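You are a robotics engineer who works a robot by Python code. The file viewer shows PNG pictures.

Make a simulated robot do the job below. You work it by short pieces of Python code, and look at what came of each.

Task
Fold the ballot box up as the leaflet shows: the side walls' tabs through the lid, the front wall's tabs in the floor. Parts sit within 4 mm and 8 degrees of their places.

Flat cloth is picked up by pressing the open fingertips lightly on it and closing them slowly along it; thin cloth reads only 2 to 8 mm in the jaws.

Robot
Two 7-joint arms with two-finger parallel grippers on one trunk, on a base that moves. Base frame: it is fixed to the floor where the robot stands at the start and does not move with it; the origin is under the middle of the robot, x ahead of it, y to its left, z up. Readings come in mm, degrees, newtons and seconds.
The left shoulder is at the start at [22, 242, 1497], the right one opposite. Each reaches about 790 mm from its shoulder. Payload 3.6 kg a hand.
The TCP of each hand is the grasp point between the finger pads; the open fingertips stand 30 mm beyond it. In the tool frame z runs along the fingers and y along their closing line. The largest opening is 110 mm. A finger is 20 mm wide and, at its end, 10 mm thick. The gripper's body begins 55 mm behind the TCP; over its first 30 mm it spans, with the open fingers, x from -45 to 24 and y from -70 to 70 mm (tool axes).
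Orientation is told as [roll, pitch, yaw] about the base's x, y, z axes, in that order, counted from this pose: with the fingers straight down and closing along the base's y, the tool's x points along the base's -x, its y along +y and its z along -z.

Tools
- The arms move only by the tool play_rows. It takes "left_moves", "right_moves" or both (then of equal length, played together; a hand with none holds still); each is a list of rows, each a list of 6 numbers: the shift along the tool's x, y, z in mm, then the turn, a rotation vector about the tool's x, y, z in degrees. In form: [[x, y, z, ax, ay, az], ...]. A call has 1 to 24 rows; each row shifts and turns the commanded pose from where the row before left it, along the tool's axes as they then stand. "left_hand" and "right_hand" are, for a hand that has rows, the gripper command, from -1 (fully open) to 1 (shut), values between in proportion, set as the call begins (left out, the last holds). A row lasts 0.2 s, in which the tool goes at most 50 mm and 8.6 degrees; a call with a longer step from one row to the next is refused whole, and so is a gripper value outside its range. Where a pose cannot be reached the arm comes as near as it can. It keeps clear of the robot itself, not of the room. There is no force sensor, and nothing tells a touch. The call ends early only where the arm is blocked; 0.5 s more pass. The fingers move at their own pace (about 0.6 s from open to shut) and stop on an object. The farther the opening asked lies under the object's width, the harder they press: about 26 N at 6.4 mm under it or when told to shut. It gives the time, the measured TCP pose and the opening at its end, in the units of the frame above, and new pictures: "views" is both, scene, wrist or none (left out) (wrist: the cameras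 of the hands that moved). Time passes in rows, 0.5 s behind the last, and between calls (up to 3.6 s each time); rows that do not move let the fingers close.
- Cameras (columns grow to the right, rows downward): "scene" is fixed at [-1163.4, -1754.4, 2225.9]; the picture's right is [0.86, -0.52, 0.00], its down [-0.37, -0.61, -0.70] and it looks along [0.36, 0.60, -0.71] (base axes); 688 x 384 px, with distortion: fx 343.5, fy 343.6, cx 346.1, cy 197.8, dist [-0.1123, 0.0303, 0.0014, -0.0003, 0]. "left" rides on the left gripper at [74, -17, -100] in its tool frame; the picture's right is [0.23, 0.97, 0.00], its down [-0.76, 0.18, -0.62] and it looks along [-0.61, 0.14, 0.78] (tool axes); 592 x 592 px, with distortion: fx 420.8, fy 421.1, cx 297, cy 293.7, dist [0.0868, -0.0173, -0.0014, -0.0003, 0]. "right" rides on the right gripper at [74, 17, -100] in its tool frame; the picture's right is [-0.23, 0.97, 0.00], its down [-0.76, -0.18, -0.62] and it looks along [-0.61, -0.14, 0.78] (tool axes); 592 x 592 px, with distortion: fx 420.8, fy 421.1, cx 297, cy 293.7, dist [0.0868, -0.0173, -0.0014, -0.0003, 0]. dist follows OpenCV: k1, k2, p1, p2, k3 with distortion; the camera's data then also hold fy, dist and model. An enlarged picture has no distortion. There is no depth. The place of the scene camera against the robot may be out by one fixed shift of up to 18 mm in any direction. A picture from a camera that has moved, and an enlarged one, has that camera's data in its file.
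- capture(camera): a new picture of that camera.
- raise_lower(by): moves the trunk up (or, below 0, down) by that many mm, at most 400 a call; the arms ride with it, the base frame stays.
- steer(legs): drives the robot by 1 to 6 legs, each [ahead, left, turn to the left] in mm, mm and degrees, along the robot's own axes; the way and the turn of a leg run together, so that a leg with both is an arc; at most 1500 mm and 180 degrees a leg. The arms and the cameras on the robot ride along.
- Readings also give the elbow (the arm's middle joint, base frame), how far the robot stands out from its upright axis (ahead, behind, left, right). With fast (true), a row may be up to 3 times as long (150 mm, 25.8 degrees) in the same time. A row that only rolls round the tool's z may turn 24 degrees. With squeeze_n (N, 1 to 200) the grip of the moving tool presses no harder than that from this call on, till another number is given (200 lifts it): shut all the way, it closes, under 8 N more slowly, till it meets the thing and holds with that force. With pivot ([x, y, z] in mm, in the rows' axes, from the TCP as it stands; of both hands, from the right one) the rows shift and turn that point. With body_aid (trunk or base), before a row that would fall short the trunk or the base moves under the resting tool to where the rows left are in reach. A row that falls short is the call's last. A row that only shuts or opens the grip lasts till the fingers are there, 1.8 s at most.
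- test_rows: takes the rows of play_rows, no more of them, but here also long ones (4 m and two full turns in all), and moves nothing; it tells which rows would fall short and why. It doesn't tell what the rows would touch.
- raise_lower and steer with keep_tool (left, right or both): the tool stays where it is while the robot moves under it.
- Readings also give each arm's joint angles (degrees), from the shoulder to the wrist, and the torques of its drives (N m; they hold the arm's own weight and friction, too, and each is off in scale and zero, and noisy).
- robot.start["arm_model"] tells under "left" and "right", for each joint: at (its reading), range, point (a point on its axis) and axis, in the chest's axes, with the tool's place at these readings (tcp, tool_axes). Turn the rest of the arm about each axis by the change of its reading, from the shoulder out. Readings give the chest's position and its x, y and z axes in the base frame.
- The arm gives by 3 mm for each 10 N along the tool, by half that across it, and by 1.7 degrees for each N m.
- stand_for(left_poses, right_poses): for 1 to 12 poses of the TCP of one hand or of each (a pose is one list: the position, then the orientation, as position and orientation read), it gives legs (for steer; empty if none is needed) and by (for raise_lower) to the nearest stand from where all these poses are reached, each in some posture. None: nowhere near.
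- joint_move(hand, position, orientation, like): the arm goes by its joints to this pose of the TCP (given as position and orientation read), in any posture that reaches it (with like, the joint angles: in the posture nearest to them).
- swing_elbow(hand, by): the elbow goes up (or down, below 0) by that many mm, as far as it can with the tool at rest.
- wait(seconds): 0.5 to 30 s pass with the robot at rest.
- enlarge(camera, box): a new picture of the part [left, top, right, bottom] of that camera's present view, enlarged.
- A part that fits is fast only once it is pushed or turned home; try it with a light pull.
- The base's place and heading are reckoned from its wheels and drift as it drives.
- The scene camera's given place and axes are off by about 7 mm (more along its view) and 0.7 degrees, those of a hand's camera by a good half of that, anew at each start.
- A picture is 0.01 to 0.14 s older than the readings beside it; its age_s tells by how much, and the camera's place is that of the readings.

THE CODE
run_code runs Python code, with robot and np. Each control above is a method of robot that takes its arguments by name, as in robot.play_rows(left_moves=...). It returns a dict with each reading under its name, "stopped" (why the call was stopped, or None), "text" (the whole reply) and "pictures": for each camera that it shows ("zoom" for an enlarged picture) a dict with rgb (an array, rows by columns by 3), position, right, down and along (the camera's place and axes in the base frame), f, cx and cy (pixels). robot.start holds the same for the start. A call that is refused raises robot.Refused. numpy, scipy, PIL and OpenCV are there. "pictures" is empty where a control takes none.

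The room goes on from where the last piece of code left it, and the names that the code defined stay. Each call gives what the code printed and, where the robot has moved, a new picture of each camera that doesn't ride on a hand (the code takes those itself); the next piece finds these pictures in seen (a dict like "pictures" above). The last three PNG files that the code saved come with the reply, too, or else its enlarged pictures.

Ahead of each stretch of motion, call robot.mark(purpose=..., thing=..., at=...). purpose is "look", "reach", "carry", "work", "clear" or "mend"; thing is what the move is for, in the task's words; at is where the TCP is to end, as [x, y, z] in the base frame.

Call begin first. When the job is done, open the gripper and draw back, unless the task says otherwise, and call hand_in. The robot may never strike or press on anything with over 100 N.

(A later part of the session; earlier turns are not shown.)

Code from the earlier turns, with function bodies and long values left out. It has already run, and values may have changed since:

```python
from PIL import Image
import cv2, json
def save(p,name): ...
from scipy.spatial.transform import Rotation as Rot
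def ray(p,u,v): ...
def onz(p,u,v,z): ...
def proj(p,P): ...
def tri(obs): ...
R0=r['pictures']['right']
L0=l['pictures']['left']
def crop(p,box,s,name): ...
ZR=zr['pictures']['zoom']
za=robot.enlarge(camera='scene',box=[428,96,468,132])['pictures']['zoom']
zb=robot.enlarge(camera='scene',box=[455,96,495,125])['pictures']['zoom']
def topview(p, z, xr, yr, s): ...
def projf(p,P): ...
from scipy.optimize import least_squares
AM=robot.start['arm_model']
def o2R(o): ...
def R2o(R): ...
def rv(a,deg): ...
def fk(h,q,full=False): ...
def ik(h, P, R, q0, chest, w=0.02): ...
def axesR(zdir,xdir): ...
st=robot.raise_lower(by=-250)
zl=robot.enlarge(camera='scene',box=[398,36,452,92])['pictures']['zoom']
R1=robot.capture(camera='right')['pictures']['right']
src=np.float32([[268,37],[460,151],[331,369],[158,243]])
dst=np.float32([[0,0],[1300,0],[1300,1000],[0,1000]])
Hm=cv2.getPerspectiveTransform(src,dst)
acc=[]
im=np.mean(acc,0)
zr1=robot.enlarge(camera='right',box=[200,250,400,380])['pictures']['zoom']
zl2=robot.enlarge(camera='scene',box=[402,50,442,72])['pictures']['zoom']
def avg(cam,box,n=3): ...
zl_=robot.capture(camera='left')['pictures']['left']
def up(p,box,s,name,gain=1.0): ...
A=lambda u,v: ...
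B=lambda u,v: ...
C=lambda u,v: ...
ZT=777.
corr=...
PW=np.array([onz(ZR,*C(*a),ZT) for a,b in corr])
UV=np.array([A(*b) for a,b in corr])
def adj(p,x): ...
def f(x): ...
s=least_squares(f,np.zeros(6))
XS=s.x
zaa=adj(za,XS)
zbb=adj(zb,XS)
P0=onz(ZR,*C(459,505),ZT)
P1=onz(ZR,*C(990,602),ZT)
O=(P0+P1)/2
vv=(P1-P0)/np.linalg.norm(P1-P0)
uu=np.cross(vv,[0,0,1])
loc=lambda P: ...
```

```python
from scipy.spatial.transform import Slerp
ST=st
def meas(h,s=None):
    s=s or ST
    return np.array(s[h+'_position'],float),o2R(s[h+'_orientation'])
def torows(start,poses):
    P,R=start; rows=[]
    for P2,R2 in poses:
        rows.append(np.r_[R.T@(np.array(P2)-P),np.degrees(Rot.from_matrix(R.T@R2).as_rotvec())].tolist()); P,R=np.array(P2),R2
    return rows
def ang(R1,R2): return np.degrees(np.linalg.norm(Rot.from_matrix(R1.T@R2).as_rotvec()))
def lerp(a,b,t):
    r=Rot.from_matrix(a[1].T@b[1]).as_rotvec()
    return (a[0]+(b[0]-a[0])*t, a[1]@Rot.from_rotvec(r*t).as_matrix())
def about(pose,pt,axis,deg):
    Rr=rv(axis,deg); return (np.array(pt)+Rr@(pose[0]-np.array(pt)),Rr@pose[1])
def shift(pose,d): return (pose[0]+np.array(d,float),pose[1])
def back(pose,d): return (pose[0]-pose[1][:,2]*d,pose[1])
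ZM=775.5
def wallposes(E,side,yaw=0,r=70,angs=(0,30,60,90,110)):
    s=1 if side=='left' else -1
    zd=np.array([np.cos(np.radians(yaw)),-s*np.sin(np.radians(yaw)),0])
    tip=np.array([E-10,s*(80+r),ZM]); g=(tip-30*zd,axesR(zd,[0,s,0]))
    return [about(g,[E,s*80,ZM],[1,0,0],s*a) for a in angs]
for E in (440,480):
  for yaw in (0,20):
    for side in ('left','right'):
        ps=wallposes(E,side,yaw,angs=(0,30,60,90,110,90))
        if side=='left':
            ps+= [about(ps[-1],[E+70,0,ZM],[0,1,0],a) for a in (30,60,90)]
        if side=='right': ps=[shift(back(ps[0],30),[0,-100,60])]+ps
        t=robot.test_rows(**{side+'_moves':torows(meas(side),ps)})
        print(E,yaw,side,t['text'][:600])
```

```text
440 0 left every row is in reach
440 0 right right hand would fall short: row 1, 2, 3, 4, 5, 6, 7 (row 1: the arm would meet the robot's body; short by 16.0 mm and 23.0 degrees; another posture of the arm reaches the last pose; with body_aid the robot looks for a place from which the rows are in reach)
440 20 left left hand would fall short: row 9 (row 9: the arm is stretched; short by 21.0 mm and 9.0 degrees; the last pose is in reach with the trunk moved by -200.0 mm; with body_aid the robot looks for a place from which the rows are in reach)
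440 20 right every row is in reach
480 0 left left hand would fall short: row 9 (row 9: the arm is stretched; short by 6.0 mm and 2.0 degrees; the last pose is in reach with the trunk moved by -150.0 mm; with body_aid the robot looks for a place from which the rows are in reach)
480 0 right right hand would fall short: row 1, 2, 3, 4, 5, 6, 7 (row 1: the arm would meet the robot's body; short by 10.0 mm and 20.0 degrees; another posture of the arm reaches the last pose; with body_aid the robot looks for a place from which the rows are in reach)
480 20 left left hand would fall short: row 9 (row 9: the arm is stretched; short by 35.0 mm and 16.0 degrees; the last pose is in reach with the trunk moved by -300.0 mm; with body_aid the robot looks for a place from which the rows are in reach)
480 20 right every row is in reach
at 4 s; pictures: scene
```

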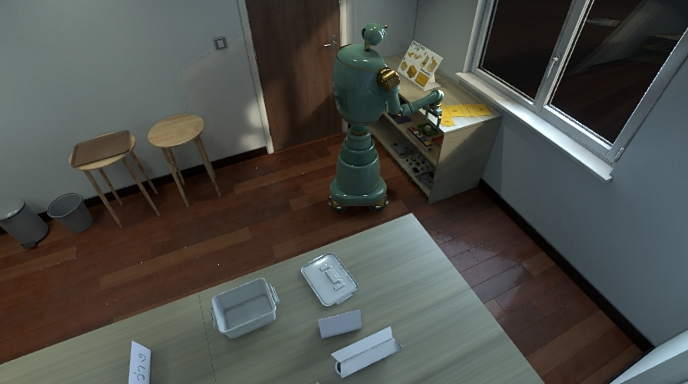

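```python
def chest(s=None):
    s=s or ST
    return np.array(s['chest position']),np.array(s['chest axes']).T
def dragpose(x,y,yaw,tilt=30,z=777):
    Ry=rv([0,0,1],yaw); zd=Ry@np.array([np.sin(np.radians(tilt)),0,-np.cos(np.radians(tilt))])
    R=axesR(zd,Ry@np.array([-1.,0,0])); 
    tip=np.array([x,y,z+10*np.sin(np.radians(tilt))])
    return (tip-30*zd,R)
def track(h,poses,q0=None,n=6,verbose=True):
    q=np.array(ST[h+'_joint angles']) if q0 is None else np.array(q0,float); cur=None; out=[]
    ch=chest(); p,r=fk(h,q); cur=(ch[0]+ch[1]@p,ch[1]@r)
    for P in poses:
        m=max(2,int(ang(cur[1],P[1])/15)+1); emax=0
        for t in np.linspace(0,1,m+1)[1:]:
            pp=lerp(cur,P,t); q,e=ik(h,pp[0],pp[1],q,ch); emax=max(e,emax)
        cur=P; pts=ch[0]+fk(h,q,True)[2]@ch[1].T
        if verbose: print(q,'err %.1f'%emax,'elbow',pts[3],'wrist',pts[5])
        out.append(q)
    return out
for E in (440,460):
  for yaw in (0,10,20):
    ps=[dragpose(E+160,11,-18.6),dragpose(E+35,0,0)]
    w=wallposes(E,'right',yaw,angs=(0,55,110,90))
    ps+=[shift(back(w[0],40),[0,-20,30])]+w
    lid=(np.array([E+72,-84-30,ZM+170]),axesR([0,1,0],[0,0,1]))
    ps+=[back(w[-1],50),shift(back(lid,50),[-60,-30,0]),lid]+[about(lid,[E+72,0,ZM+113],[0,1,0],-a) for a in (45,90)]
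    t=robot.test_rows(right_moves=torows(meas('right'),ps)); print(E,yaw,t['text'][:500])
track('right',ps)
```

```text
440 0 right hand would fall short: row 1, 2, 3, 4, 5, 6, 9, 10, 11 (row 1: the arm would meet the robot's body; short by 323.0 mm and 32.0 degrees; another posture of the arm reaches the last pose; with body_aid the robot looks for a place from which the rows are in reach)
440 10 right hand would fall short: row 1, 2, 3, 4, 5, 6, 9, 10, 11 (row 1: the arm would meet the robot's body; short by 323.0 mm and 32.0 degrees; another posture of the arm reaches the last pose; with body_aid the robot looks for a place from which the rows are in reach)
440 20 right hand would fall short: row 1, 2, 3, 4, 5 (row 1: the arm would meet the robot's body; short by 323.0 mm and 32.0 degrees; another posture of the arm reaches the last pose; with body_aid the robot looks for a place from which the rows are in reach)
460 0 right hand would fall short: row 1, 2, 3, 4, 5, 6, 9, 10, 11 (row 1: the arm would meet the robot's body; short by 322.0 mm and 30.0 degrees; another posture of the arm reaches the last pose; with body_aid the robot looks for a place from which the rows are in reach)
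460 10 right hand would fall short: row 1, 2, 3, 4, 5, 6 (row 1: the arm would meet the robot's body; short by 322.0 mm and 30.0 degrees; another posture of the arm reaches the last pose; with body_aid the robot looks for a place from which the rows are in reach)
460 20 right hand would fall short: row 1, 2, 3, 4, 5 (row 1: the arm would meet the robot's body; short by 322.0 mm and 30.0 degrees; another posture of the arm reaches the last pose; with body_aid the robot looks for a place from which the rows are in reach)
[ 38.9 -23.    0.2  53.3 143.4  73.4 172. ] err 78.1 elbow [ 237.3 -120.4 1023.1] wrist [514.7 -44.8 989.5]
[ 12.6 -23.  -16.9  83.7 130.   82.4 172. ] err 44.3 elbow [ 117.3 -112.5  968.7] wrist [389.  -13.1 977.8]
[-17.5  -7.   10.7  89.7 133.1 -45.5 151.2] err 0.2 elbow [ -40.  -209.5  950.4] wrist [ 205.7 -258.9  805.5]
[ -8.3 -11.   11.9  76.3 134.1 -47.7 144.1] err 0.0 elbow [   9.3 -188.4  941.9] wrist [ 243.3 -225.2  775.5]
[-17.9 -23.    4.5 106.2  58.6 -26.  146.8] err 0.0 elbow [ -32.8 -122.4  971.3] wrist [ 243.3 -163.3  894.4]
[-19.  -23.  -12.2 104.1 -29.1 -15.1 172. ] err 33.1 elbow [ -37.2 -114.6  976.3] wrist [243.2 -75.  916.4]
[-19.7 -23.   -8.8 106.4  -9.2 -14.4 172. ] err 22.9 elbow [ -40.5 -116.2  976.7] wrist [242.  -96.9 916.5]
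[-29.8 -23.  -12.9 114.8 -11.4 -13.4 172. ] err 12.3 elbow [ -86.6 -114.3  998.7] wrist [195.  -95.2 934.3]
[  28.7   29.7  -19.8   66.6  157.5 -103.6  115.5] err 0.0 elbow [ 188.5 -388.4 1004.1] wrist [ 472.  -384.   945.5]
[  41.1   17.2  -24.2   50.6  149.7 -100.4  111.7] err 0.0 elbow [ 252.2 -323.  1017.2] wrist [ 532.  -304.   945.5]
[  30.3   15.   -13.3   62.3  141.8 -103.4   71.9] err 0.0 elbow [ 207.7 -316.3  983.6] wrist [ 491.7 -304.   928.7]
[  27.7    8.8   -3.2   56.8  136.  -112.6   25.7] err 0.0 elbow [ 198.4 -288.5  972.3] wrist [ 475.  -304.   888.3]
at 4 s; pictures: scene
```

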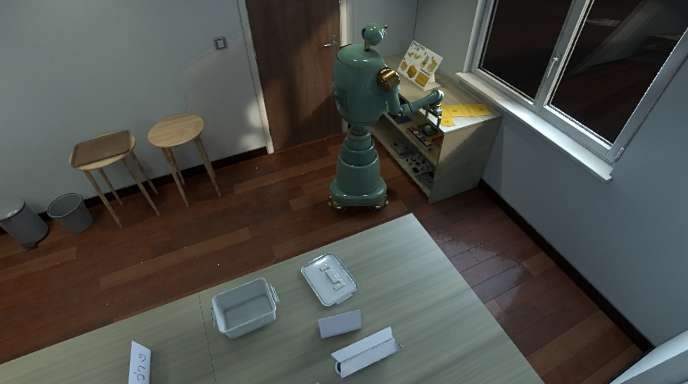

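```python
def ik2(h,pose,q0,ch=None,j2=20,w=0.01):
    ch=ch or chest()
    Pc=ch[1].T@(np.array(pose[0])-ch[0]); Rc=ch[1].T@pose[1]
    rg=np.array(AM[h]['range']); q0=np.clip(q0,rg[:,0]+1,rg[:,1]-1)
    def f(q):
        p,r=fk(h,q); return np.r_[p-Pc,3*np.degrees(Rot.from_matrix(r@Rc.T).as_rotvec()),w*(q-q0),0.04*(q[1]-j2)]
    s=least_squares(f,q0,bounds=(rg[:,0],rg[:,1]))
    return s.x,np.linalg.norm(s.fun[:6])
def sols(h,pose,n=16,j2=20):
    out=[];rg=np.array(AM[h]['range'])
    for i in range(n):
        q0=np.r_[10,20,-30,80,np.random.uniform(rg[4:,0],rg[4:,1])]
        q,e=ik2(h,pose,q0,j2=j2,w=0.002)
        if e<1 and not any(np.abs(q-o).max()<25 for o in out): out.append(q)
    return sorted(out,key=lambda q:q[5])
E=450
w=wallposes(E,'right',10,angs=(0,55,110,90))
lid=(np.array([E+72,-84-30,ZM+170]),axesR([0,1,0],[0,0,1]))
named={'drag0':dragpose(E+160,11,-18.6),'drag1':dragpose(E+35,0,0),'w0':w[0],'w55':w[1],'w110':w[2],'lid0':lid,'lid90':about(lid,[E+72,0,ZM+113],[0,1,0],-90)}
for k,p in named.items():
    print(k,[np.round(q).astype(int).tolist() for q in sols('right',p)])
```

```text
drag0 [[64, -19, -88, 20, 52, -65, 96], [64, -19, -89, 20, -162, 65, -120], [58, -21, -54, 20, 164, 68, -128]]
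drag1 [[53, 10, -87, 84, 45, -90, 109], [76, 5, -119, 84, -164, 75, -95], [45, 9, -77, 84, 164, 93, -134]]
w0 [[-2, 20, -42, 78, -109, -48, 63], [-12, -8, 0, 78, 164, -36, 113], [-2, 19, -40, 78, 44, 47, -141]]
w55 [[63, 20, -137, 100, 7, -124, 32], [-6, 20, -41, 100, -73, -43, -36], [-20, -12, -8, 100, 164, -6, 40], [-19, -9, -10, 100, 12, 6, -172], [-6, 19, -41, 100, 85, 43, 122]]
w110 [[29, 19, -88, 94, -26, -101, -67], [23, 18, -81, 94, 90, 95, 50]]
lid0 [[40, 20, -28, 55, 152, -96, 110], [85, 22, -147, 55, -99, -94, 63], [40, 20, -28, 55, -86, 96, -128], [44, -12, 44, 55, 164, 156, -168]]
lid90 [[28, 21, -26, 60, 150, -95, 14], [79, 24, -147, 60, -101, -91, -39], [51, 35, -84, 60, -164, -77, -17], [28, 20, -24, 60, -90, 97, 137], [33, -13, 42, 60, 164, 159, 94]]
at 4 s; pictures: none, as the robot has not moved
```

```python
def handpts(pose,w=110):
    P,R=pose; pts=[]
    for s in(-1,1):
        for x in(-10,10): pts+= [[x,s*w/2,30],[x,s*(w/2+10),30]]
        for x in(-45,24): pts+=[[x,s*70,-55],[x,s*70,-85]]
        for x in(55,100): pts+=[[x,s*45,-90],[x,s*45,-125]]
        pts+=[[s*50,0,-190],[0,s*50,-190]]
    return P+np.array(pts)@R.T
E=450
w=wallposes(E,'right',10,angs=(0,))[0]
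for name,pre in (('a',shift(back(w,50),[0,-50,110])),('b',about(shift(back(w,40),[0,-60,110]),shift(back(w,40),[0,-60,110])[0],[0,1,0],25))):
  print(name,pre[0],R2o(pre[1]))
  for q1 in sols('right',pre):
    if q1[5]>0: continue
    q0=np.array(ST['right_joint angles']); ch=chest(); print(np.round(q1))
    for t in np.linspace(0,1,8):
        p,r=fk('right',q0+(q1-q0)*t); hp=handpts((ch[0]+ch[1]@p,ch[1]@r)); print('   ',ch[0]+ch[1]@p,'zmin',round(hp[:,2].min()),'xmax',round(hp[:,0].max()))
```

```text
a [ 361.2 -213.9  885.5] [-90.   0. 100.]
[ -27.   20.  -15.  113. -127.  -21.   57.]
    [ 426.1 -299.5  873.6] zmin 844 xmax 476
    [ 350.4 -444.9  929.4] zmin 862 xmax 450
    [ 329.3 -458.9 1075.2] zmin 969 xmax 432
    [ 372.  -343.6 1153.3] zmin 958 xmax 441
    [ 420.9 -211.8 1091.2] zmin 924 xmax 492
    [ 429.9 -164.6  959.3] zmin 833 xmax 491
    [ 404.3 -195.1  876. ] zmin 783 xmax 455
    [ 361.2 -213.9  885.5] zmin 815 xmax 393
[-30.   5.  -3. 113. 164. -16. 116.]
    [ 426.1 -299.5  873.6] zmin 844 xmax 476
    [ 405.3 -346.8  846. ] zmin 799 xmax 466
    [ 405.4 -378.   831.7] zmin 773 xmax 468
    [ 417.5 -383.8  826. ] zmin 759 xmax 474
    [ 428.8 -362.1  827.2] zmin 756 xmax 490
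    [ 427.1 -318.6  836.2] zmin 764 xmax 484
    [ 405.  -264.9  855.2] zmin 785 xmax 449
    [ 361.2 -213.9  885.5] zmin 815 xmax 393
b [ 371.1 -222.2  885.5] [-65.3  -4.2  99.1]
[  80.   47. -147.  128.   -7.  -99.   73.]
    [ 426.1 -299.5  873.6] zmin 844 xmax 476
    [ 508.4 -367.4 1063.7] zmin 992 xmax 552
    [ 516.  -252.4 1294.7] zmin 1154 xmax 547
    [ 426.4  -21.8 1348.4] zmin 1157 xmax 461
    [ 336.9  123.2 1183.5] zmin 1059 xmax 407
    [322.5  81.6 965.9] zmin 902 xmax 396
    [357.4 -75.1 859. ] zmin 807 xmax 429
    [ 371.1 -222.1  885.5] zmin 813 xmax 427
[-26.  20.  -9. 128.   5. -33. -60.]
    [ 426.1 -299.5  873.6] zmin 844 xmax 476
    [ 379.8 -422.6  900.4] zmin 842 xmax 466
    [ 364.9 -484.3  991.4] zmin 943 xmax 447
    [ 386.4 -462.4 1082.8] zmin 970 xmax 454
    [ 423.3 -378.4 1116.9] zmin 957 xmax 476
    [ 443.6 -281.8 1074.5] zmin 919 xmax 481
    [ 425.8 -221.9  980.6] zmin 867 xmax 467
    [ 371.1 -222.2  885.5] zmin 813 xmax 427
at 4 s; pictures: none, as the robot has not moved
```

```python
flip=lambda p:(p[0],p[1]@rv([0,0,1],180))
for E in (440,470):
  for yaw in (0,10,20):
    w=[flip(p) for p in wallposes(E,'right',yaw,angs=(0,55,110,90))]
    ps=[shift(back(w[0],40),[0,-30,10])]+w
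    lid=flip((np.array([E+72,-84-30,ZM+170]),axesR([0,1,0],[0,0,1])))
    ps+=[back(w[-1],50),shift(back(lid,50),[-60,-30,0]),lid]+[about(lid,[E+72,0,ZM+113],[0,1,0],-a) for a in (45,90)]
    t=robot.test_rows(right_moves=torows(meas('right'),ps)); print(E,yaw,'R',t['text'][:300])
    w=wallposes(E,'left',yaw,angs=(0,55,110,90))
    ps=[shift(dragpose(E+60,10,-10,35),[0,0,90]),dragpose(E+150,15,-18.6,35),dragpose(E+25,0,0,35),shift(back(w[0],40),[0,20,30])]+w
    ps+=[shift(about(w[-1],[E+70,0,ZM],[0,1,0],a),[-a/3,0,0]) for a in (45,90,45,0)]
    fw=(np.array([E+72,60+30,ZM+290]),axesR([0,-1,0],[0,0,1]))
    ps+=[back(w[-1],50),shift(back(fw,70),[-60,30,0]),fw]+[about(fw,[E+72,0,ZM+226],[0,1,0],-a) for a in (55,110)]
    t=robot.test_rows(left_moves=torows(meas('left'),ps)); print(E,yaw,'L',t['text'][:300])
```

```text
440 0 R right hand would fall short: row 1, 2, 3, 4, 5, 6, 7, 8, 9, 10 (row 1: the arm would meet the robot's body; short by 152.0 mm and 114.0 degrees; another posture of the arm reaches the last pose; with body_aid the robot looks for a place from which the rows are in reach)
440 0 L every row is in reach
440 10 R right hand would fall short: row 1, 2, 3, 4, 5, 6, 7, 8, 9, 10 (row 1: the arm would meet the robot's body; short by 141.0 mm and 106.0 degrees; another posture of the arm reaches the last pose; with body_aid the robot looks for a place from which the rows are in reach)
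440 10 L every row is in reach
440 20 R right hand would fall short: row 1, 2, 3, 4, 5, 6, 7, 8, 9, 10 (row 1: the arm would meet the robot's body; short by 131.0 mm and 100.0 degrees; another posture of the arm reaches the last pose; with body_aid the robot looks for a place from which the rows are in reach)
440 20 L left hand would fall short: row 10 (row 10: the arm is stretched; short by 7.0 mm and 4.0 degrees; another posture of the arm reaches the last pose; with body_aid the robot looks for a place from which the rows are in reach)
470 0 R right hand would fall short: row 1, 2, 3, 4, 5, 6, 7, 8, 9, 10 (row 1: the arm would meet the robot's body; short by 104.0 mm and 83.0 degrees; another posture of the arm reaches the last pose; with body_aid the robot looks for a place from which the rows are in reach)
470 0 L every row is in reach
470 10 R right hand would fall short: row 1, 2, 3, 4, 5, 6, 7, 8, 9, 10 (row 1: the arm would meet the robot's body; short by 131.0 mm and 106.0 degrees; another posture of the arm reaches the last pose; with body_aid the robot looks for a place from which the rows are in reach)
470 10 L left hand would fall short: row 10 (row 10: the arm is stretched; short by 4.0 mm and 2.0 degrees; another posture of the arm reaches the last pose; with body_aid the robot looks for a place from which the rows are in reach)
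470 20 R right hand would fall short: row 1, 2, 3, 4, 5, 6, 7, 8, 9, 10 (row 1: the arm would meet the robot's body; short by 121.0 mm and 100.0 degrees; another posture of the arm reaches the last pose; with body_aid the robot looks for a place from which the rows are in reach)
470 20 L left hand would fall short: row 10, 11 (row 10: the arm is stretched; short by 19.0 mm and 10.0 degrees; another posture of the arm reaches the last pose; with body_aid the robot looks for a place from which the rows are in reach)
at 4 s; pictures: scene
```

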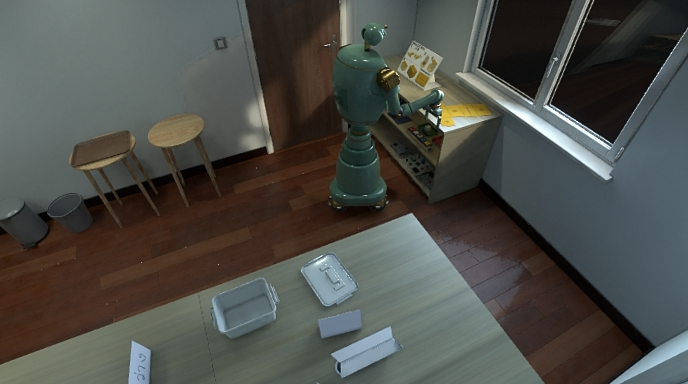

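```python
E=455
w=wallposes(E,'right',10,angs=(0,))[0]
pre=shift(back(w,35),[0,-30,90])
ss=sols('right',pre); print(pre[0],R2o(pre[1]),[np.round(q).tolist() for q in ss])
like=[q for q in ss if q[5]<0 and q[4]<0 and q[1]>10][0]
robot.mark(purpose='reach',thing='right side wall',at=pre[0].tolist())
try:
    ST=robot.joint_move(hand='right',position=pre[0].tolist(),orientation=R2o(pre[1]).tolist(),like=like.tolist())
    print(ST['text'])
except robot.Refused as e: print('refused',e)
```

```text
[ 381.  -191.3  865.5] [-90.   0. 100.] [[66.0, 30.0, -147.0, 106.0, -1.0, -134.0, 97.0], [-20.0, 21.0, -22.0, 106.0, -117.0, -26.0, 50.0], [-25.0, 2.0, -5.0, 106.0, 164.0, -17.0, 113.0], [-21.0, 19.0, -20.0, 106.0, 47.0, 24.0, -140.0]]
t: 10.2
left_position: [343.0, 61.4, 779.2]
left_orientation: [0.0, 0.0, 0.0]
left_grip_width: 110.2
left_joint angles: [8.6, -3.3, -31.0, 98.3, 44.7, -128.5, 76.9]
left_joint torques: [7.16, -4.94, -1.07, 5.31, -0.01, -0.06, -0.08]
left_elbow: [96.6, 209.5, 934.9]
right_position: [383.2, -191.2, 865.1]
right_orientation: [-89.9, 0.0, 100.1]
right_grip_width: 109.8
right_joint angles: [63.7, 33.6, -142.5, 107.0, -9.0, -128.5, 90.7]
right_joint torques: [9.56, 1.83, 2.83, 3.08, -0.59, -0.79, -0.03]
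right_elbow: [272.2, -400.5, 1082.5]
trunk travel left (down, up): [-360.0, 403.0]
robot x, y, heading: [0.0, 0.9, 0.1]
stands out: [413.0, 280.0, 301.0, 477.0]
chest position: [35.9, 0.7, 1246.9]
chest axes: [[0.995, 0.0, -0.0995], [0.0, 1.0, 0.0002], [0.0995, -0.0002, 0.995]]
at 10 s; pictures: scene
```

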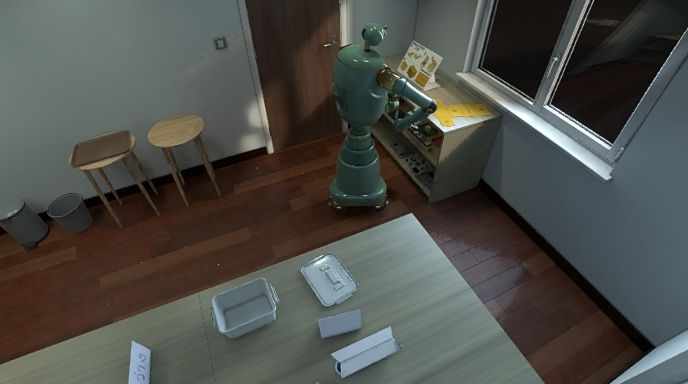

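```python
for E in (440,460):
  for yaw in (0,10):
    w=wallposes(E,'right',yaw,angs=(0,55,110,90))
    ps=[shift(back(w[0],30),[0,0,0])]+w
    lid=(np.array([E+72,-84-30,ZM+170]),axesR([0,1,0],[0,0,1]))
    ps+=[back(w[-1],50),shift(back(lid,50),[-60,-30,0]),lid]+[about(lid,[E+72,0,ZM+113],[0,1,0],-a) for a in (45,90)]
    t=robot.test_rows(right_moves=torows(meas('right'),ps)); print(E,yaw,'R',t['text'][:400])
R2=robot.capture(camera='right')['pictures']['right']; save(R2,'r2.png')
```

```text
440 0 R every row is in reach
440 10 R every row is in reach
460 0 R every row is in reach
460 10 R every row is in reach
at 10 s; pictures: scene, r2.png
```

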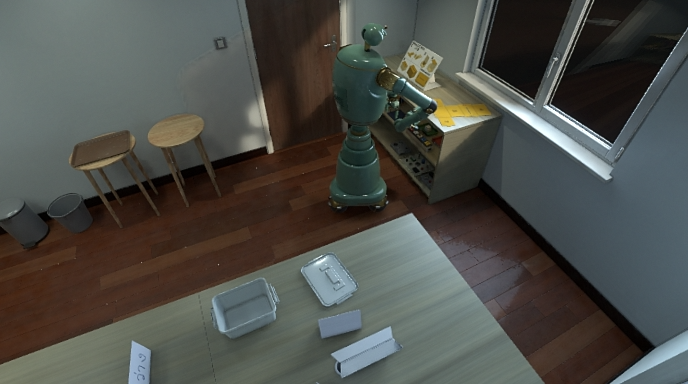

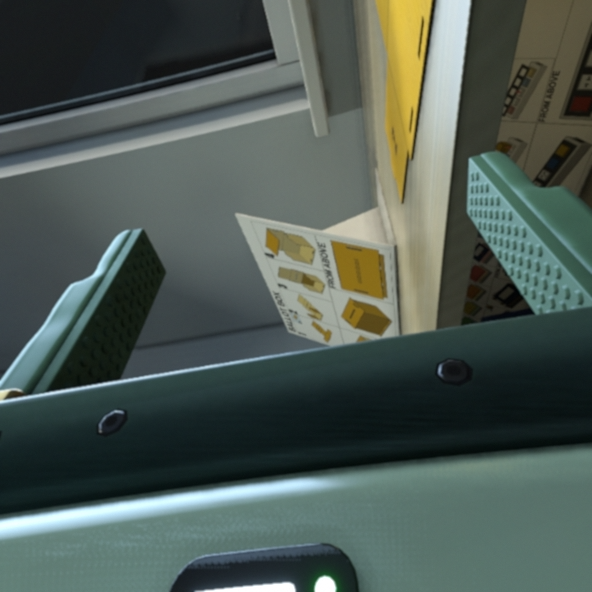

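```python
def upright(p,name,s=1,gain=1.0):
    # rotate picture so that base z is up
    a=np.degrees(np.arctan2(p['right'][2],-p['down'][2]))
    im=Image.fromarray(np.clip(p['rgb']*gain,0,255).astype(np.uint8))
    if s!=1: im=im.resize((int(im.width*s),int(im.height*s)),Image.BICUBIC)
    im.rotate(a,Image.BICUBIC,expand=True).save(name)
p=avg('right',[230,195,410,350],2); upright(p,'a.png',1.5)
R2z=avg('right',[330,40,500,215],2); save(R2z,'b.png')
```

```text
at 10 s; pictures: a.png, b.png
```

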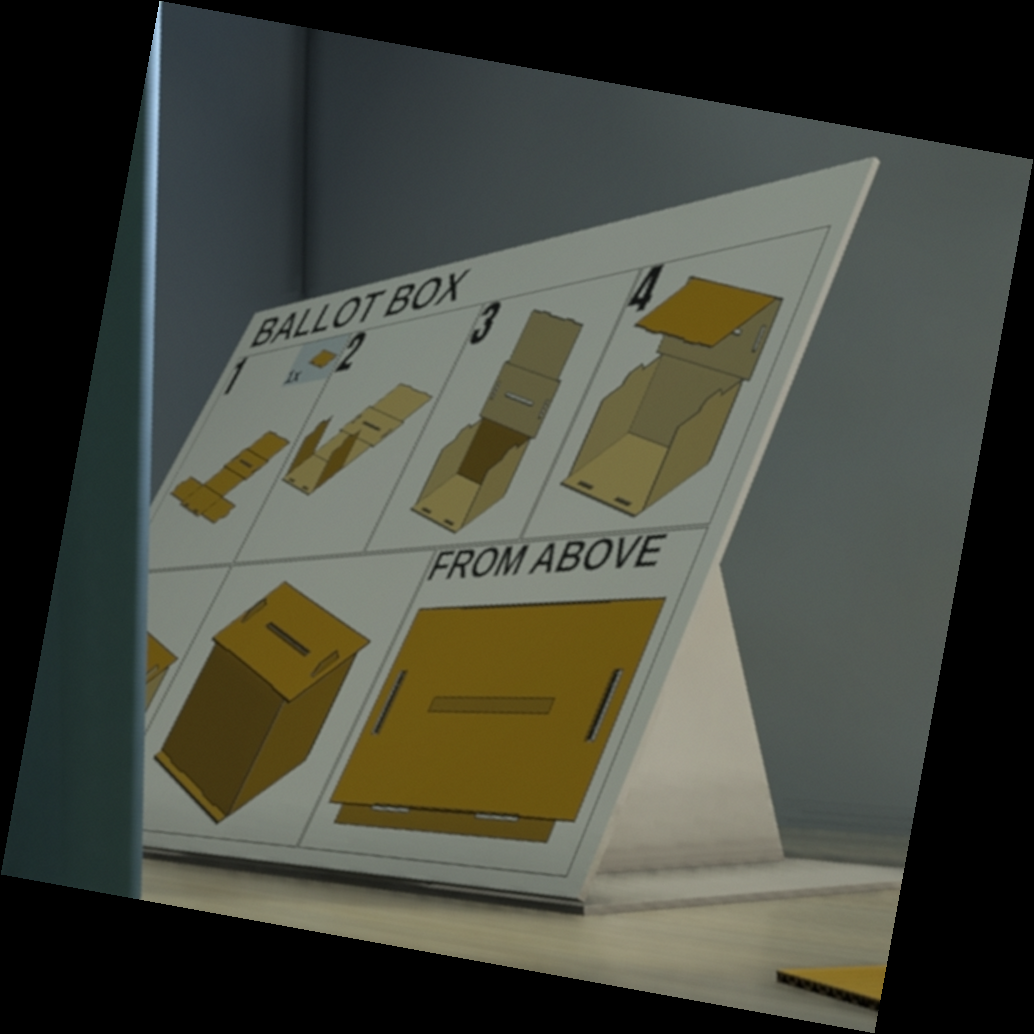

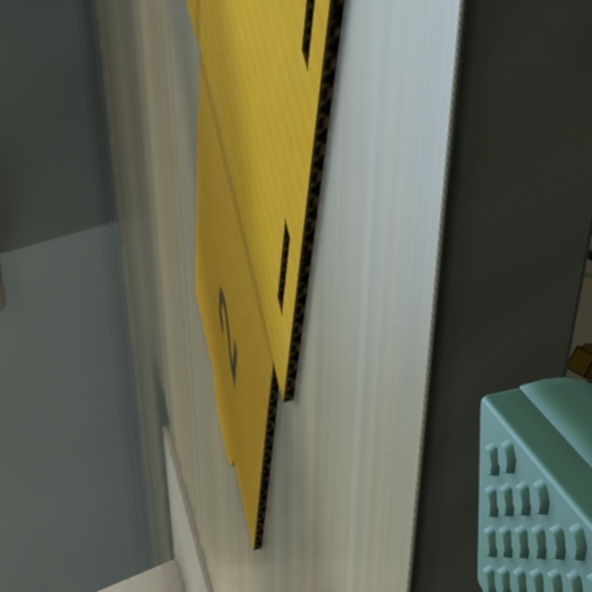

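```python
def zat(p,u,v,xy):
    o,d=ray(p,u,v); t=((np.array(xy[:2])-o[:2])@d[:2])/(d[:2]@d[:2]); X=o+d*t; return X
for n,uv,l_ in (('FLtop',(284,401),(-122.5,80.5)),('FLbot',(294,401),(-122.5,80.5)),('Ltop',(254,548),(-108.5,191.5)),('Lbot',(261,549),(-108.5,191.5))):
    Pm=O+l_[0]*uu+l_[1]*vv; print(n,Pm,zat(R2z,*uv,Pm))
for uv in ((462,20),(409,585)):
    for zz in (770,774,778): print(uv,zz,onz(R2z,*uv,zz))
robot.mark(purpose='reach',thing='ballot box blank',at=[420,-70,780])
ST=robot.steer(legs=[[82,-87.5,-6.8]])
print(ST['text'])
```

```text
FLtop [644.6 -42.2 777. ] [646.9 -45.7 779.4]
FLbot [644.6 -42.2 777. ] [646.6 -45.2 776.8]
Ltop [704.6  52.2 777. ] [706.8  49.5 779.6]
Lbot [704.6  52.2 777. ] [706.3  50.1 777.3]
(462, 20) 770 [ 544.  -175.7  770. ]
(462, 20) 774 [ 531.2 -181.1  774. ]
(462, 20) 778 [ 518.4 -186.6  778. ]
(409, 585) 770 [559.1 -49.9 770. ]
(409, 585) 774 [545.5 -61.9 774. ]
(409, 585) 778 [531.8 -73.8 778. ]
t: 12.0
left_position: [423.9, -74.7, 779.8]
left_orientation: [0.0, 0.1, -6.8]
left_grip_width: 110.2
left_joint angles: [8.6, -3.3, -31.0, 98.2, 44.7, -128.5, 76.9]
left_joint torques: [7.17, -4.51, -1.0, 5.37, -0.01, -0.15, -0.05]
left_elbow: [195.9, 98.6, 935.4]
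right_position: [433.2, -331.1, 864.9]
right_orientation: [-90.0, -0.1, 93.2]
right_grip_width: 109.8
right_joint angles: [63.7, 33.6, -142.4, 107.0, -9.0, -128.5, 90.6]
right_joint torques: [9.35, 1.8, 2.66, 3.07, -0.7, -0.86, 0.0]
right_elbow: [298.5, -523.0, 1080.4]
trunk travel left (down, up): [-360.0, 403.0]
robot x, y, heading: [76.0, -95.2, -6.5]
stands out: [413.0, 315.0, 301.0, 477.0]
chest position: [113.4, -99.4, 1246.2]
chest axes: [[0.9879, -0.1183, -0.0999], [0.119, 0.9929, 0.0006], [0.0991, -0.0124, 0.995]]
at 12 s; pictures: scene
```

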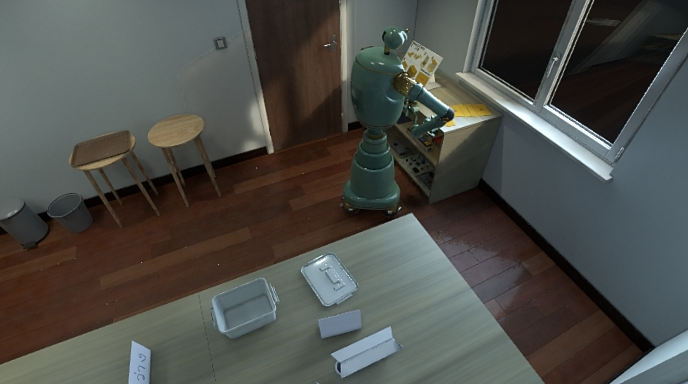

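```python
TH=-6.7; RW=rv([0,0,1],TH); OW=np.array([500,-362.5,0])+RW@np.array([0,218,0.])
W=lambda p:OW+RW@np.array(p,float)
Wi=lambda P:(np.array(P,float)-OW)@RW
WP=lambda pose:(W(pose[0]),RW@pose[1])
WPi=lambda pose:(Wi(pose[0]),RW.T@pose[1])
def measW(h): return WPi(meas(h))
def bez(ctrl,t):
    c=list(ctrl)
    while len(c)>1: c=[lerp(c[i],c[i+1],t) for i in range(len(c)-1)]
    return c[0]
def sample(fun,vmax=40,wmax=8,n=None,ease=True):
    ts=np.linspace(0,1,121); ps=[fun(t) for t in ts]
    c=np.r_[0,np.cumsum([max(np.linalg.norm(b[0]-a[0])/vmax,ang(a[1],b[1])/wmax,1e-9) for a,b in zip(ps,ps[1:])])]
    m=n or int(np.ceil(c[-1]+(1.0 if ease else 0)))
    m=max(m,1); wts=np.ones(m)
    if ease and m>=3: wts[0]=wts[-1]=0.5
    s=np.cumsum(wts)/wts.sum()*c[-1]
    return [fun(float(np.interp(x,c,ts))) for x in s]
CMD={}
def start(h): return CMD.get(h) or measW(h)
def play(left=None,right=None,test=False,**kw):
    global ST
    a={}; n=max(len(x) for x in (left,right) if x)
    for h,ps in (('left',left),('right',right)):
        if ps:
            ps=list(ps)+[ps[-1]]*(n-len(ps)); a[h+'_moves']=torows(start(h),ps)
    if test:
        t=robot.test_rows(**a); print(t['text']); return t
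    ST=robot.play_rows(**a,**kw)
    for h,ps in (('left',left),('right',right)):
        if ps:
            CMD[h]=ps[-1]; m=measW(h)
            print(h,'at',m[0],'err',m[0]-ps[-1][0],np.degrees(Rot.from_matrix(m[1]@ps[-1][1].T).as_rotvec()),'w',ST[h+'_grip_width'],'q',ST[h+'_joint angles'],'tq',ST[h+'_joint torques'])
            if ST['stopped']: CMD.pop(h)
    if ST['stopped']: print('STOPPED',ST['stopped']); print(ST['text'])
    return ST
def mark(purpose,thing,pose): robot.mark(purpose=purpose,thing=thing,at=np.round(W(pose[0]),1).tolist())
def camW(p):
    q=dict(p); q['position']=Wi(p['position'])
    for k in('right','down','along'): q[k]=RW.T@np.array(p[k])
    return q
def cap(c): return camW(robot.capture(camera=c)['pictures'][c])
def zoom(c,box,n=1): return camW(avg(c,box,n))
ZT=779.5; ZM=778.
Ob=Wi(O); yawb=-25.28-TH; print(Ob,yawb,measW('left'),measW('right'))
ub=rv([0,0,1],yawb)@np.array([1.,0,0])
c0=Ob-45*ub
d0=dragpose(c0[0],c0[1],yawb,35,ZT)
hov=shift(d0,[-15,5,40])
s0=measW('left')
fl=lambda t:bez([s0,lerp(shift(s0,[0,0,110]),(s0[0]+[0,0,110],hov[1]),0.3),(np.array([20,30,900.]),hov[1]),hov],t)
pl=sample(fl)
gR=wallposes(0,'right',10,angs=(0,))[0]
preR=back(gR,38)
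pr=sample(lambda t:lerp(measW('right'),preR,t),n=len(pl))
for p in pl: print(p[0],handpts(p)[:,2].min().round())
t=play(pl,pr,test=True)
if 'every row' in t['text']:
    mark('reach','ballot box blank',hov); play(pl,pr)
    L2=cap('left'); R3=cap('right'); save(L2,'a.png'); save(R3,'b.png')
```

```text
[196.7   1.7 777. ] -18.580000000000002 (array([-109.2,   59. ,  779.8]), array([[-1.,  0., -0.],
       [ 0.,  1.,  0.],
       [ 0., -0., -1.]])) (array([ -70. , -194.6,  864.9]), array([[ 0.2, -0. ,  1. ],
       [-1. ,  0. ,  0.2],
       [-0. , -1. , -0. ]]))
[-107.8   58.7  798.3] 768.0
[-95.7  56.1 832.9] 801.0
[-70.9  51.1 858.6] 826.0
[-38.   45.1 873.3] 840.0
[ -1.8  39.2 878.6] 846.0
[ 34.8  34.1 876.7] 845.0
[ 70.9  30.  869.4] 839.0
[105.8  27.3 857.4] 827.0
[122.7  26.5 849.8] 820.0
every row is in reach
left at [125.4  29.3 850.4] err [2.7 2.8 0.6] [-0.   0.1  0.2] w 110.2 q [38.7, 3.6, -42.7, 74.8, 32.7, -76.9, 45.5] tq [13.45, -3.14, 1.47, 5.53, -0.3, 0.52, -0.03]
right at [ -78.5 -160.2  776.8] err [-1.5  1.6 -1.2] [-0.   0.  -0.1] w 109.8 q [44.9, 26.7, -128.2, 83.3, -22.2, -115.4, 86.4] tq [7.81, 0.92, 2.43, 2.72, -0.62, -0.81, 0.01]
at 14 s; pictures: scene, a.png, b.png
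```

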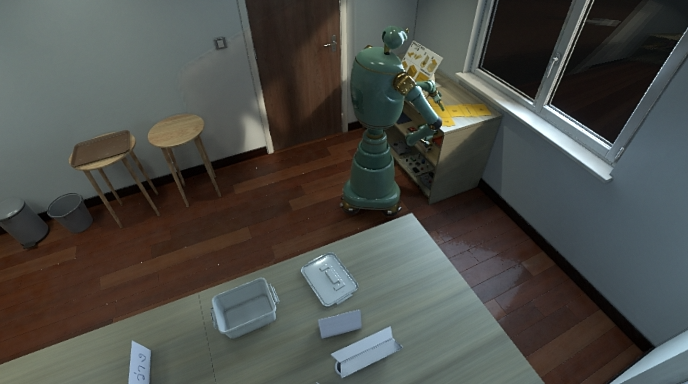

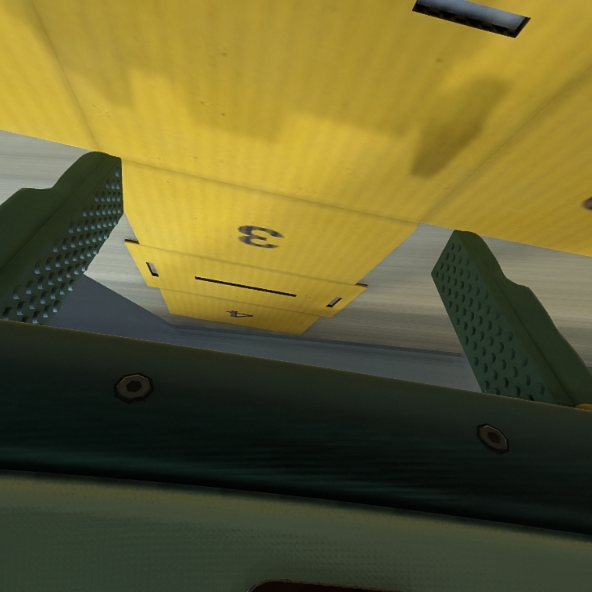

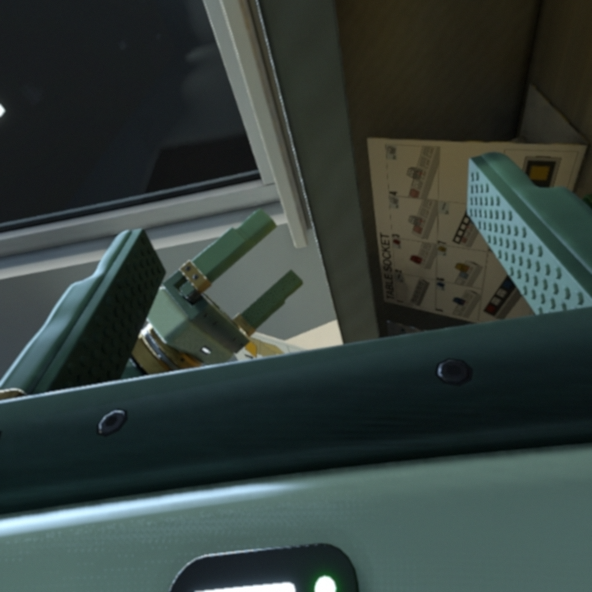

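```python
# model: panel outlines in flat coordinates (u,v)
FL_U=-122.5; HW=80.3; WH=111.3; BH=113.5; LD=113.; FH=112.
def rect(u0,u1,v0,v1): return [(u0,v0),(u1,v0),(u1,v1),(u0,v1)]
def wall(s): return [(-108.5,s*HW),(-108.5,s*191.8),(-72.4,s*191.8),(-72.4,s*197),(-66,s*204.8),(-43.8,s*204.8),(-37.4,s*197),(-37.4,s*191.8),(-1.3,s*191.8),(-1.3,s*HW)]
PAN={'floor':[rect(FL_U,0,-80.5,80.5),rect(-113.5,-108,26,55),rect(-113.5,-108,-55,-26)],'L':[wall(1)],'R':[wall(-1)],
 'back':[rect(0,BH,-81.7,81.7)],'lid':[rect(BH,BH+LD,-92.3,92.3),rect(151.5,188,77.5,83),rect(151.5,188,-83,-77.5),rect(166.5,174,-45,45)],
 'front':[[(226.5,-81.7),(338.5,-81.7),(338.5,-53),(341.8,-53),(341.8,-27),(338.5,-27),(338.5,27),(341.8,27),(341.8,53),(338.5,53),(338.5,81.7),(226.5,81.7)]]}
def mp(panel,u,v,h,S):
    # h: height over the inner (printed) face; S: dict pos(3) of inner face at back hinge mid, R, angles
    p=np.array([u,v,h],float); hz=S.get('hz',-1.5)
    def rot(p,pt,ax,a): pt=np.array(pt,float); return pt+rv(ax,a)@(p-pt)
    if panel=='L': p=rot(p,[0,HW,hz],[1,0,0],S.get('L',0))
    if panel=='R': p=rot(p,[0,-HW,hz],[-1,0,0],S.get('Rr',0))
    if panel=='front': p=rot(p,[BH+LD,0,hz],[0,-1,0],S.get('front',0))
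    if panel in('front','lid'): p=rot(p,[BH,0,hz],[0,-1,0],S.get('lid',0))
    if panel in('front','lid','back'): p=rot(p,[0,0,hz],[0,-1,0],S.get('back',0))
    return S['pos']+S['R']@p
def overlay(p,S,name,s=2,gain=1.0,panels=None,both=False):
    im=cv2.resize(np.clip(p['rgb']*gain,0,255).astype(np.uint8),None,fx=s,fy=s,interpolation=cv2.INTER_CUBIC)
    for k,ls in PAN.items():
        if panels and k not in panels: continue
        for l_ in ls:
          for h,col in (((0,(255,0,0)),(-3,(0,120,255))) if both else ((0,(255,0,0)),)):
            pts=[mp(k,u,v,h,S) for u,v in l_]
            for a,b in zip(pts,pts[1:]+pts[:1]):
                uv=projf(p,[a+(b-a)*t for t in np.linspace(0,1,12)])
                for x,y in zip(uv,uv[1:]):
                    if min(x.min(),y.min())>-900 and max(x.max(),y.max())<5000: cv2.line(im,tuple((((x+.5)*s-.5)*8).astype(int)),tuple((((y+.5)*s-.5)*8).astype(int)),col,1,cv2.LINE_AA,3)
    Image.fromarray(im).save(name)
S={'pos':np.array([196.7,1.7,ZT]),'R':rv([0,0,1],yawb)}
overlay(L2,S,'a.png')
up(L2,(80,130,450,350),3,'b.png')
```

```text
at 14 s; pictures: a.png, b.png
```

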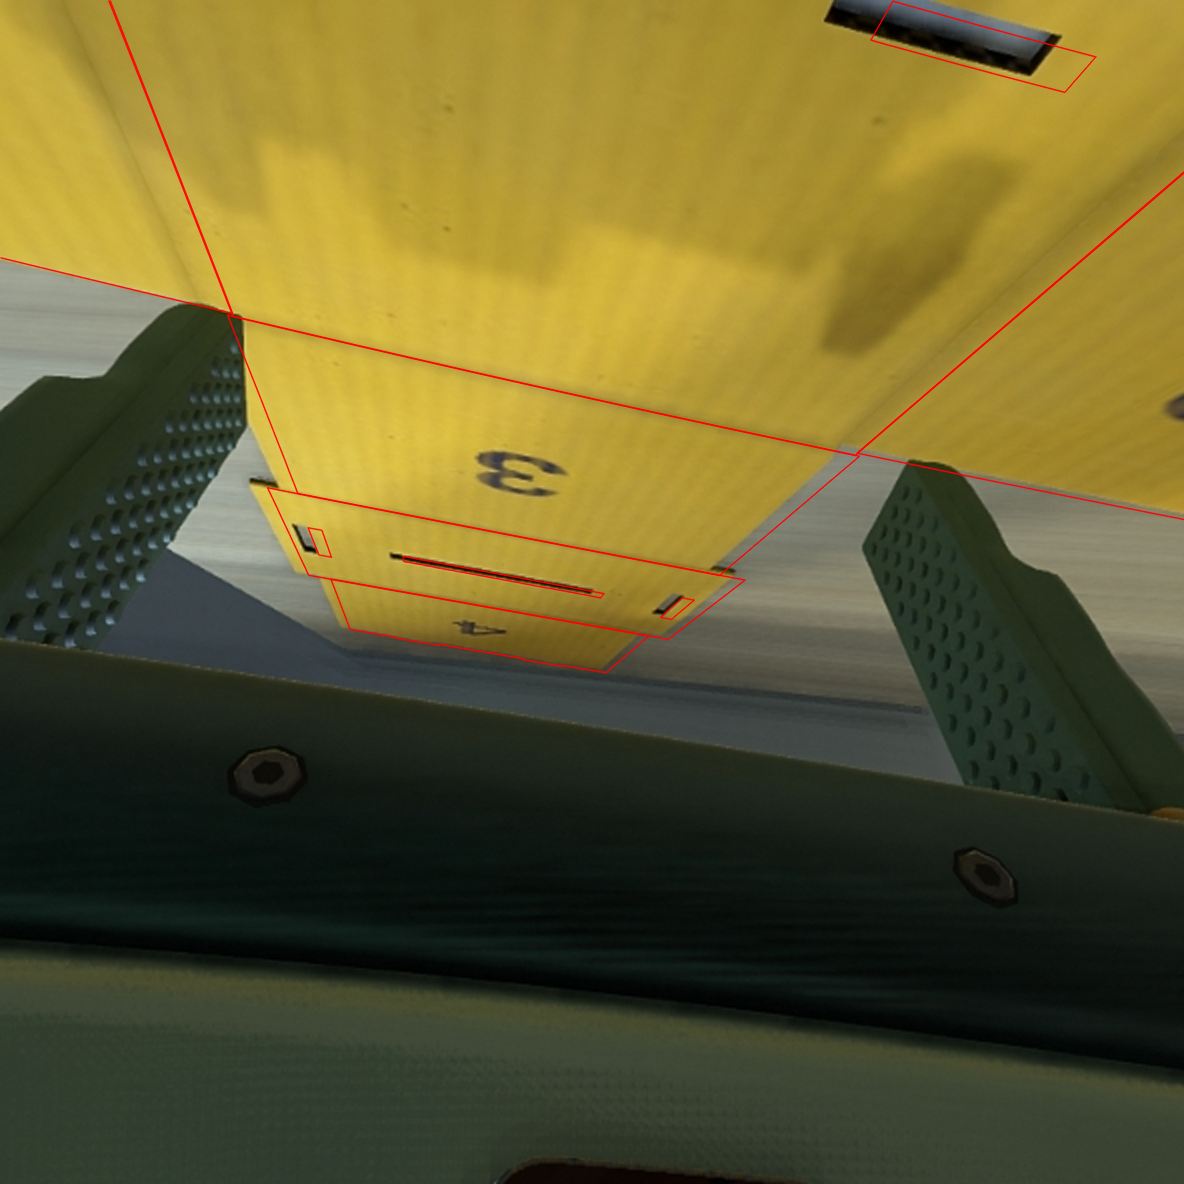

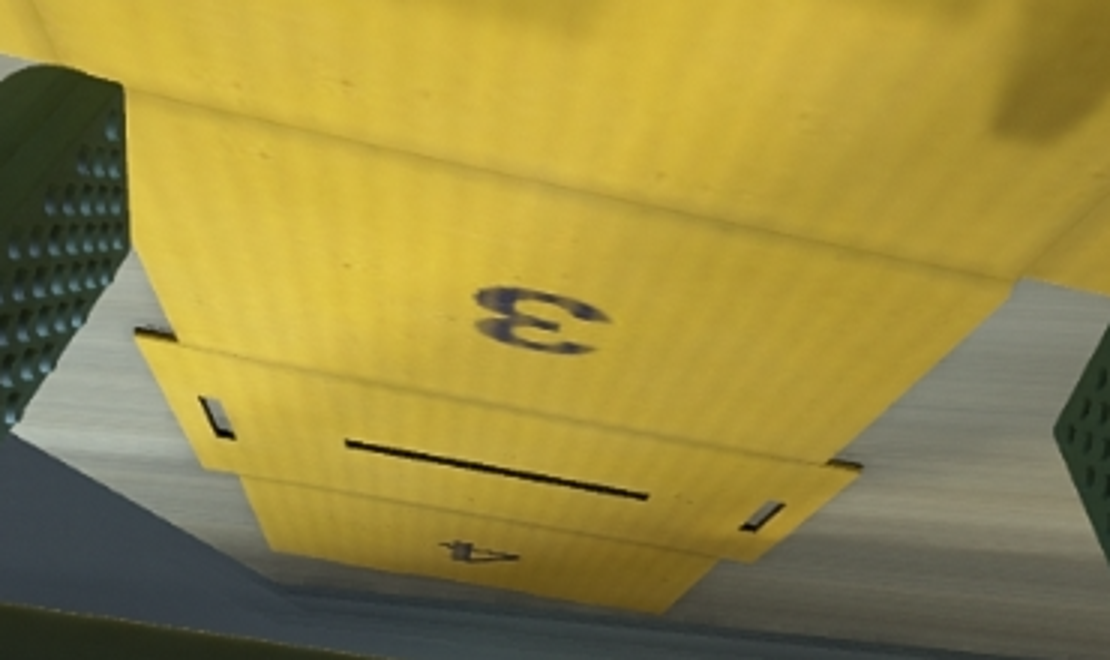

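```python
def fitS(obs,S0,free=('x','y','z','rx','ry','rz'),prior=None,verbose=True):
    # obs: list of (pic,panel,u,v,h,px,py)
    def mk(x):
        d=dict(zip(free,x)); S=dict(S0)
        S['pos']=S0['pos']+np.array([d.get(k,0) for k in 'xyz'])
        S['R']=Rot.from_rotvec(np.radians([d.get(k,0) for k in('rx','ry','rz')])).as_matrix()@S0['R']
        for k in('L','Rr','back','lid','front'):
            if k in d: S[k]=S0.get(k,0)+d[k]
        return S
    def f(x):
        S=mk(x); r=[(projf(o[0],mp(o[1],o[2],o[3],o[4],S))[0]-o[5:7])*420/o[0]['f'] for o in obs]
        pr=[x[i]/prior[k] for i,k in enumerate(free) if prior and k in prior]
        return np.r_[np.ravel(r),pr]
    s=least_squares(f,np.zeros(len(free)),loss='soft_l1'); S=mk(s.x)
    if verbose: print('pos',S['pos'],'rot',np.round(np.degrees(Rot.from_matrix(S['R']).as_rotvec()),2).tolist(),{k:round(S[k],2) for k in('L','Rr','back','lid','front') if k in S},'res',np.round(s.fun,1))
    return S
Bq=lambda u,v:(80+(u+.5)/3-.5,130+(v+.5)/3-.5)
obs=[(L2,'floor',-108,26,0,412,10),(L2,'floor',-108,55,0,515,37.5),(L2,'floor',-113.5,55,0,530.5,17.5),(L2,'L',-1.3,80.3,0,*Bq(1020,277)),
(L2,'lid',113.5,-92.3,0,*Bq(135,334)),(L2,'lid',113.5,92.3,0,*Bq(863,469)),(L2,'lid',226.5,-92.3,0,*Bq(204,468)),(L2,'lid',226.5,92.3,0,*Bq(750,562)),(L2,'front',338.5,-81.7,0,*Bq(273,549)),(L2,'front',338.5,81.7,0,*Bq(665,612))]
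S=fitS(obs,S)
def toolcam(p,h):
    P,R=measW(h); q=dict(p); q['position']=R.T@(p['position']-P)
    for k in('right','down','along'): q[k]=R.T@p[k]
    return q
for h,p in (('left',L2),('right',R3)):
    q=toolcam(p,h); print(h,q['position'],np.round(q['along'],4).tolist(),np.round(q['right'],4).tolist())
    print(projf(q,[[10,-55,30],[-10,-55,30],[10,55,30],[-10,55,30]]))
fa=zoom('left',[60,130,180,250]); fb=zoom('left',[400,200,520,320]); fc=zoom('right',[80,200,200,320]); fd=zoom('right',[430,130,550,250])
def mark_pts(p,pts,gain=1.5):
    im=np.clip(p['rgb']*gain,0,255).astype(np.uint8).copy()
    for x in projf(p,pts):
        if x.min()>-900: cv2.drawMarker(im,(int(round(x[0])),int(round(x[1]))),(255,0,0),cv2.MARKER_CROSS,12,1)
    return im
FP=[[10,-55,30],[-10,-55,30],[10,55,30],[-10,55,30]]
FC={'fa':toolcam(fa,'left'),'fb':toolcam(fb,'left'),'fc':toolcam(fc,'right'),'fd':toolcam(fd,'right')}
Image.fromarray(np.vstack([np.hstack([mark_pts(FC['fa'],FP),mark_pts(FC['fb'],FP)]),np.hstack([mark_pts(FC['fc'],FP),mark_pts(FC['fd'],FP)])])).save('a.png')
```

```text
pos [192.1  -3.8 781.1] rot [-0.24, 0.64, -18.12] {} res [ 1.3  0.  -0.  -1.  -0.5  0.2 -0.6  0.9 -0.5  1.  -0.6  1.   0.8 -0.2
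  0.6 -0.4  0.8 -0.4 -1.  -0.5]
left [ 73.4 -17.3 -99.6] [-0.6069, 0.1406, 0.7823] [0.2271, 0.9738, 0.0011]
[[134.5 168.7]
 [135.5 224. ]
 [456.6 238.1]
 [432.1 282.4]]
right [ 73.6  17.4 -99.2] [-0.6081, -0.1427, 0.781] [-0.2286, 0.9736, -0.0]
[[137.7 238.3]
 [162.3 282.6]
 [460.5 168.6]
 [459.5 224. ]]
at 14 s; pictures: a.png
```

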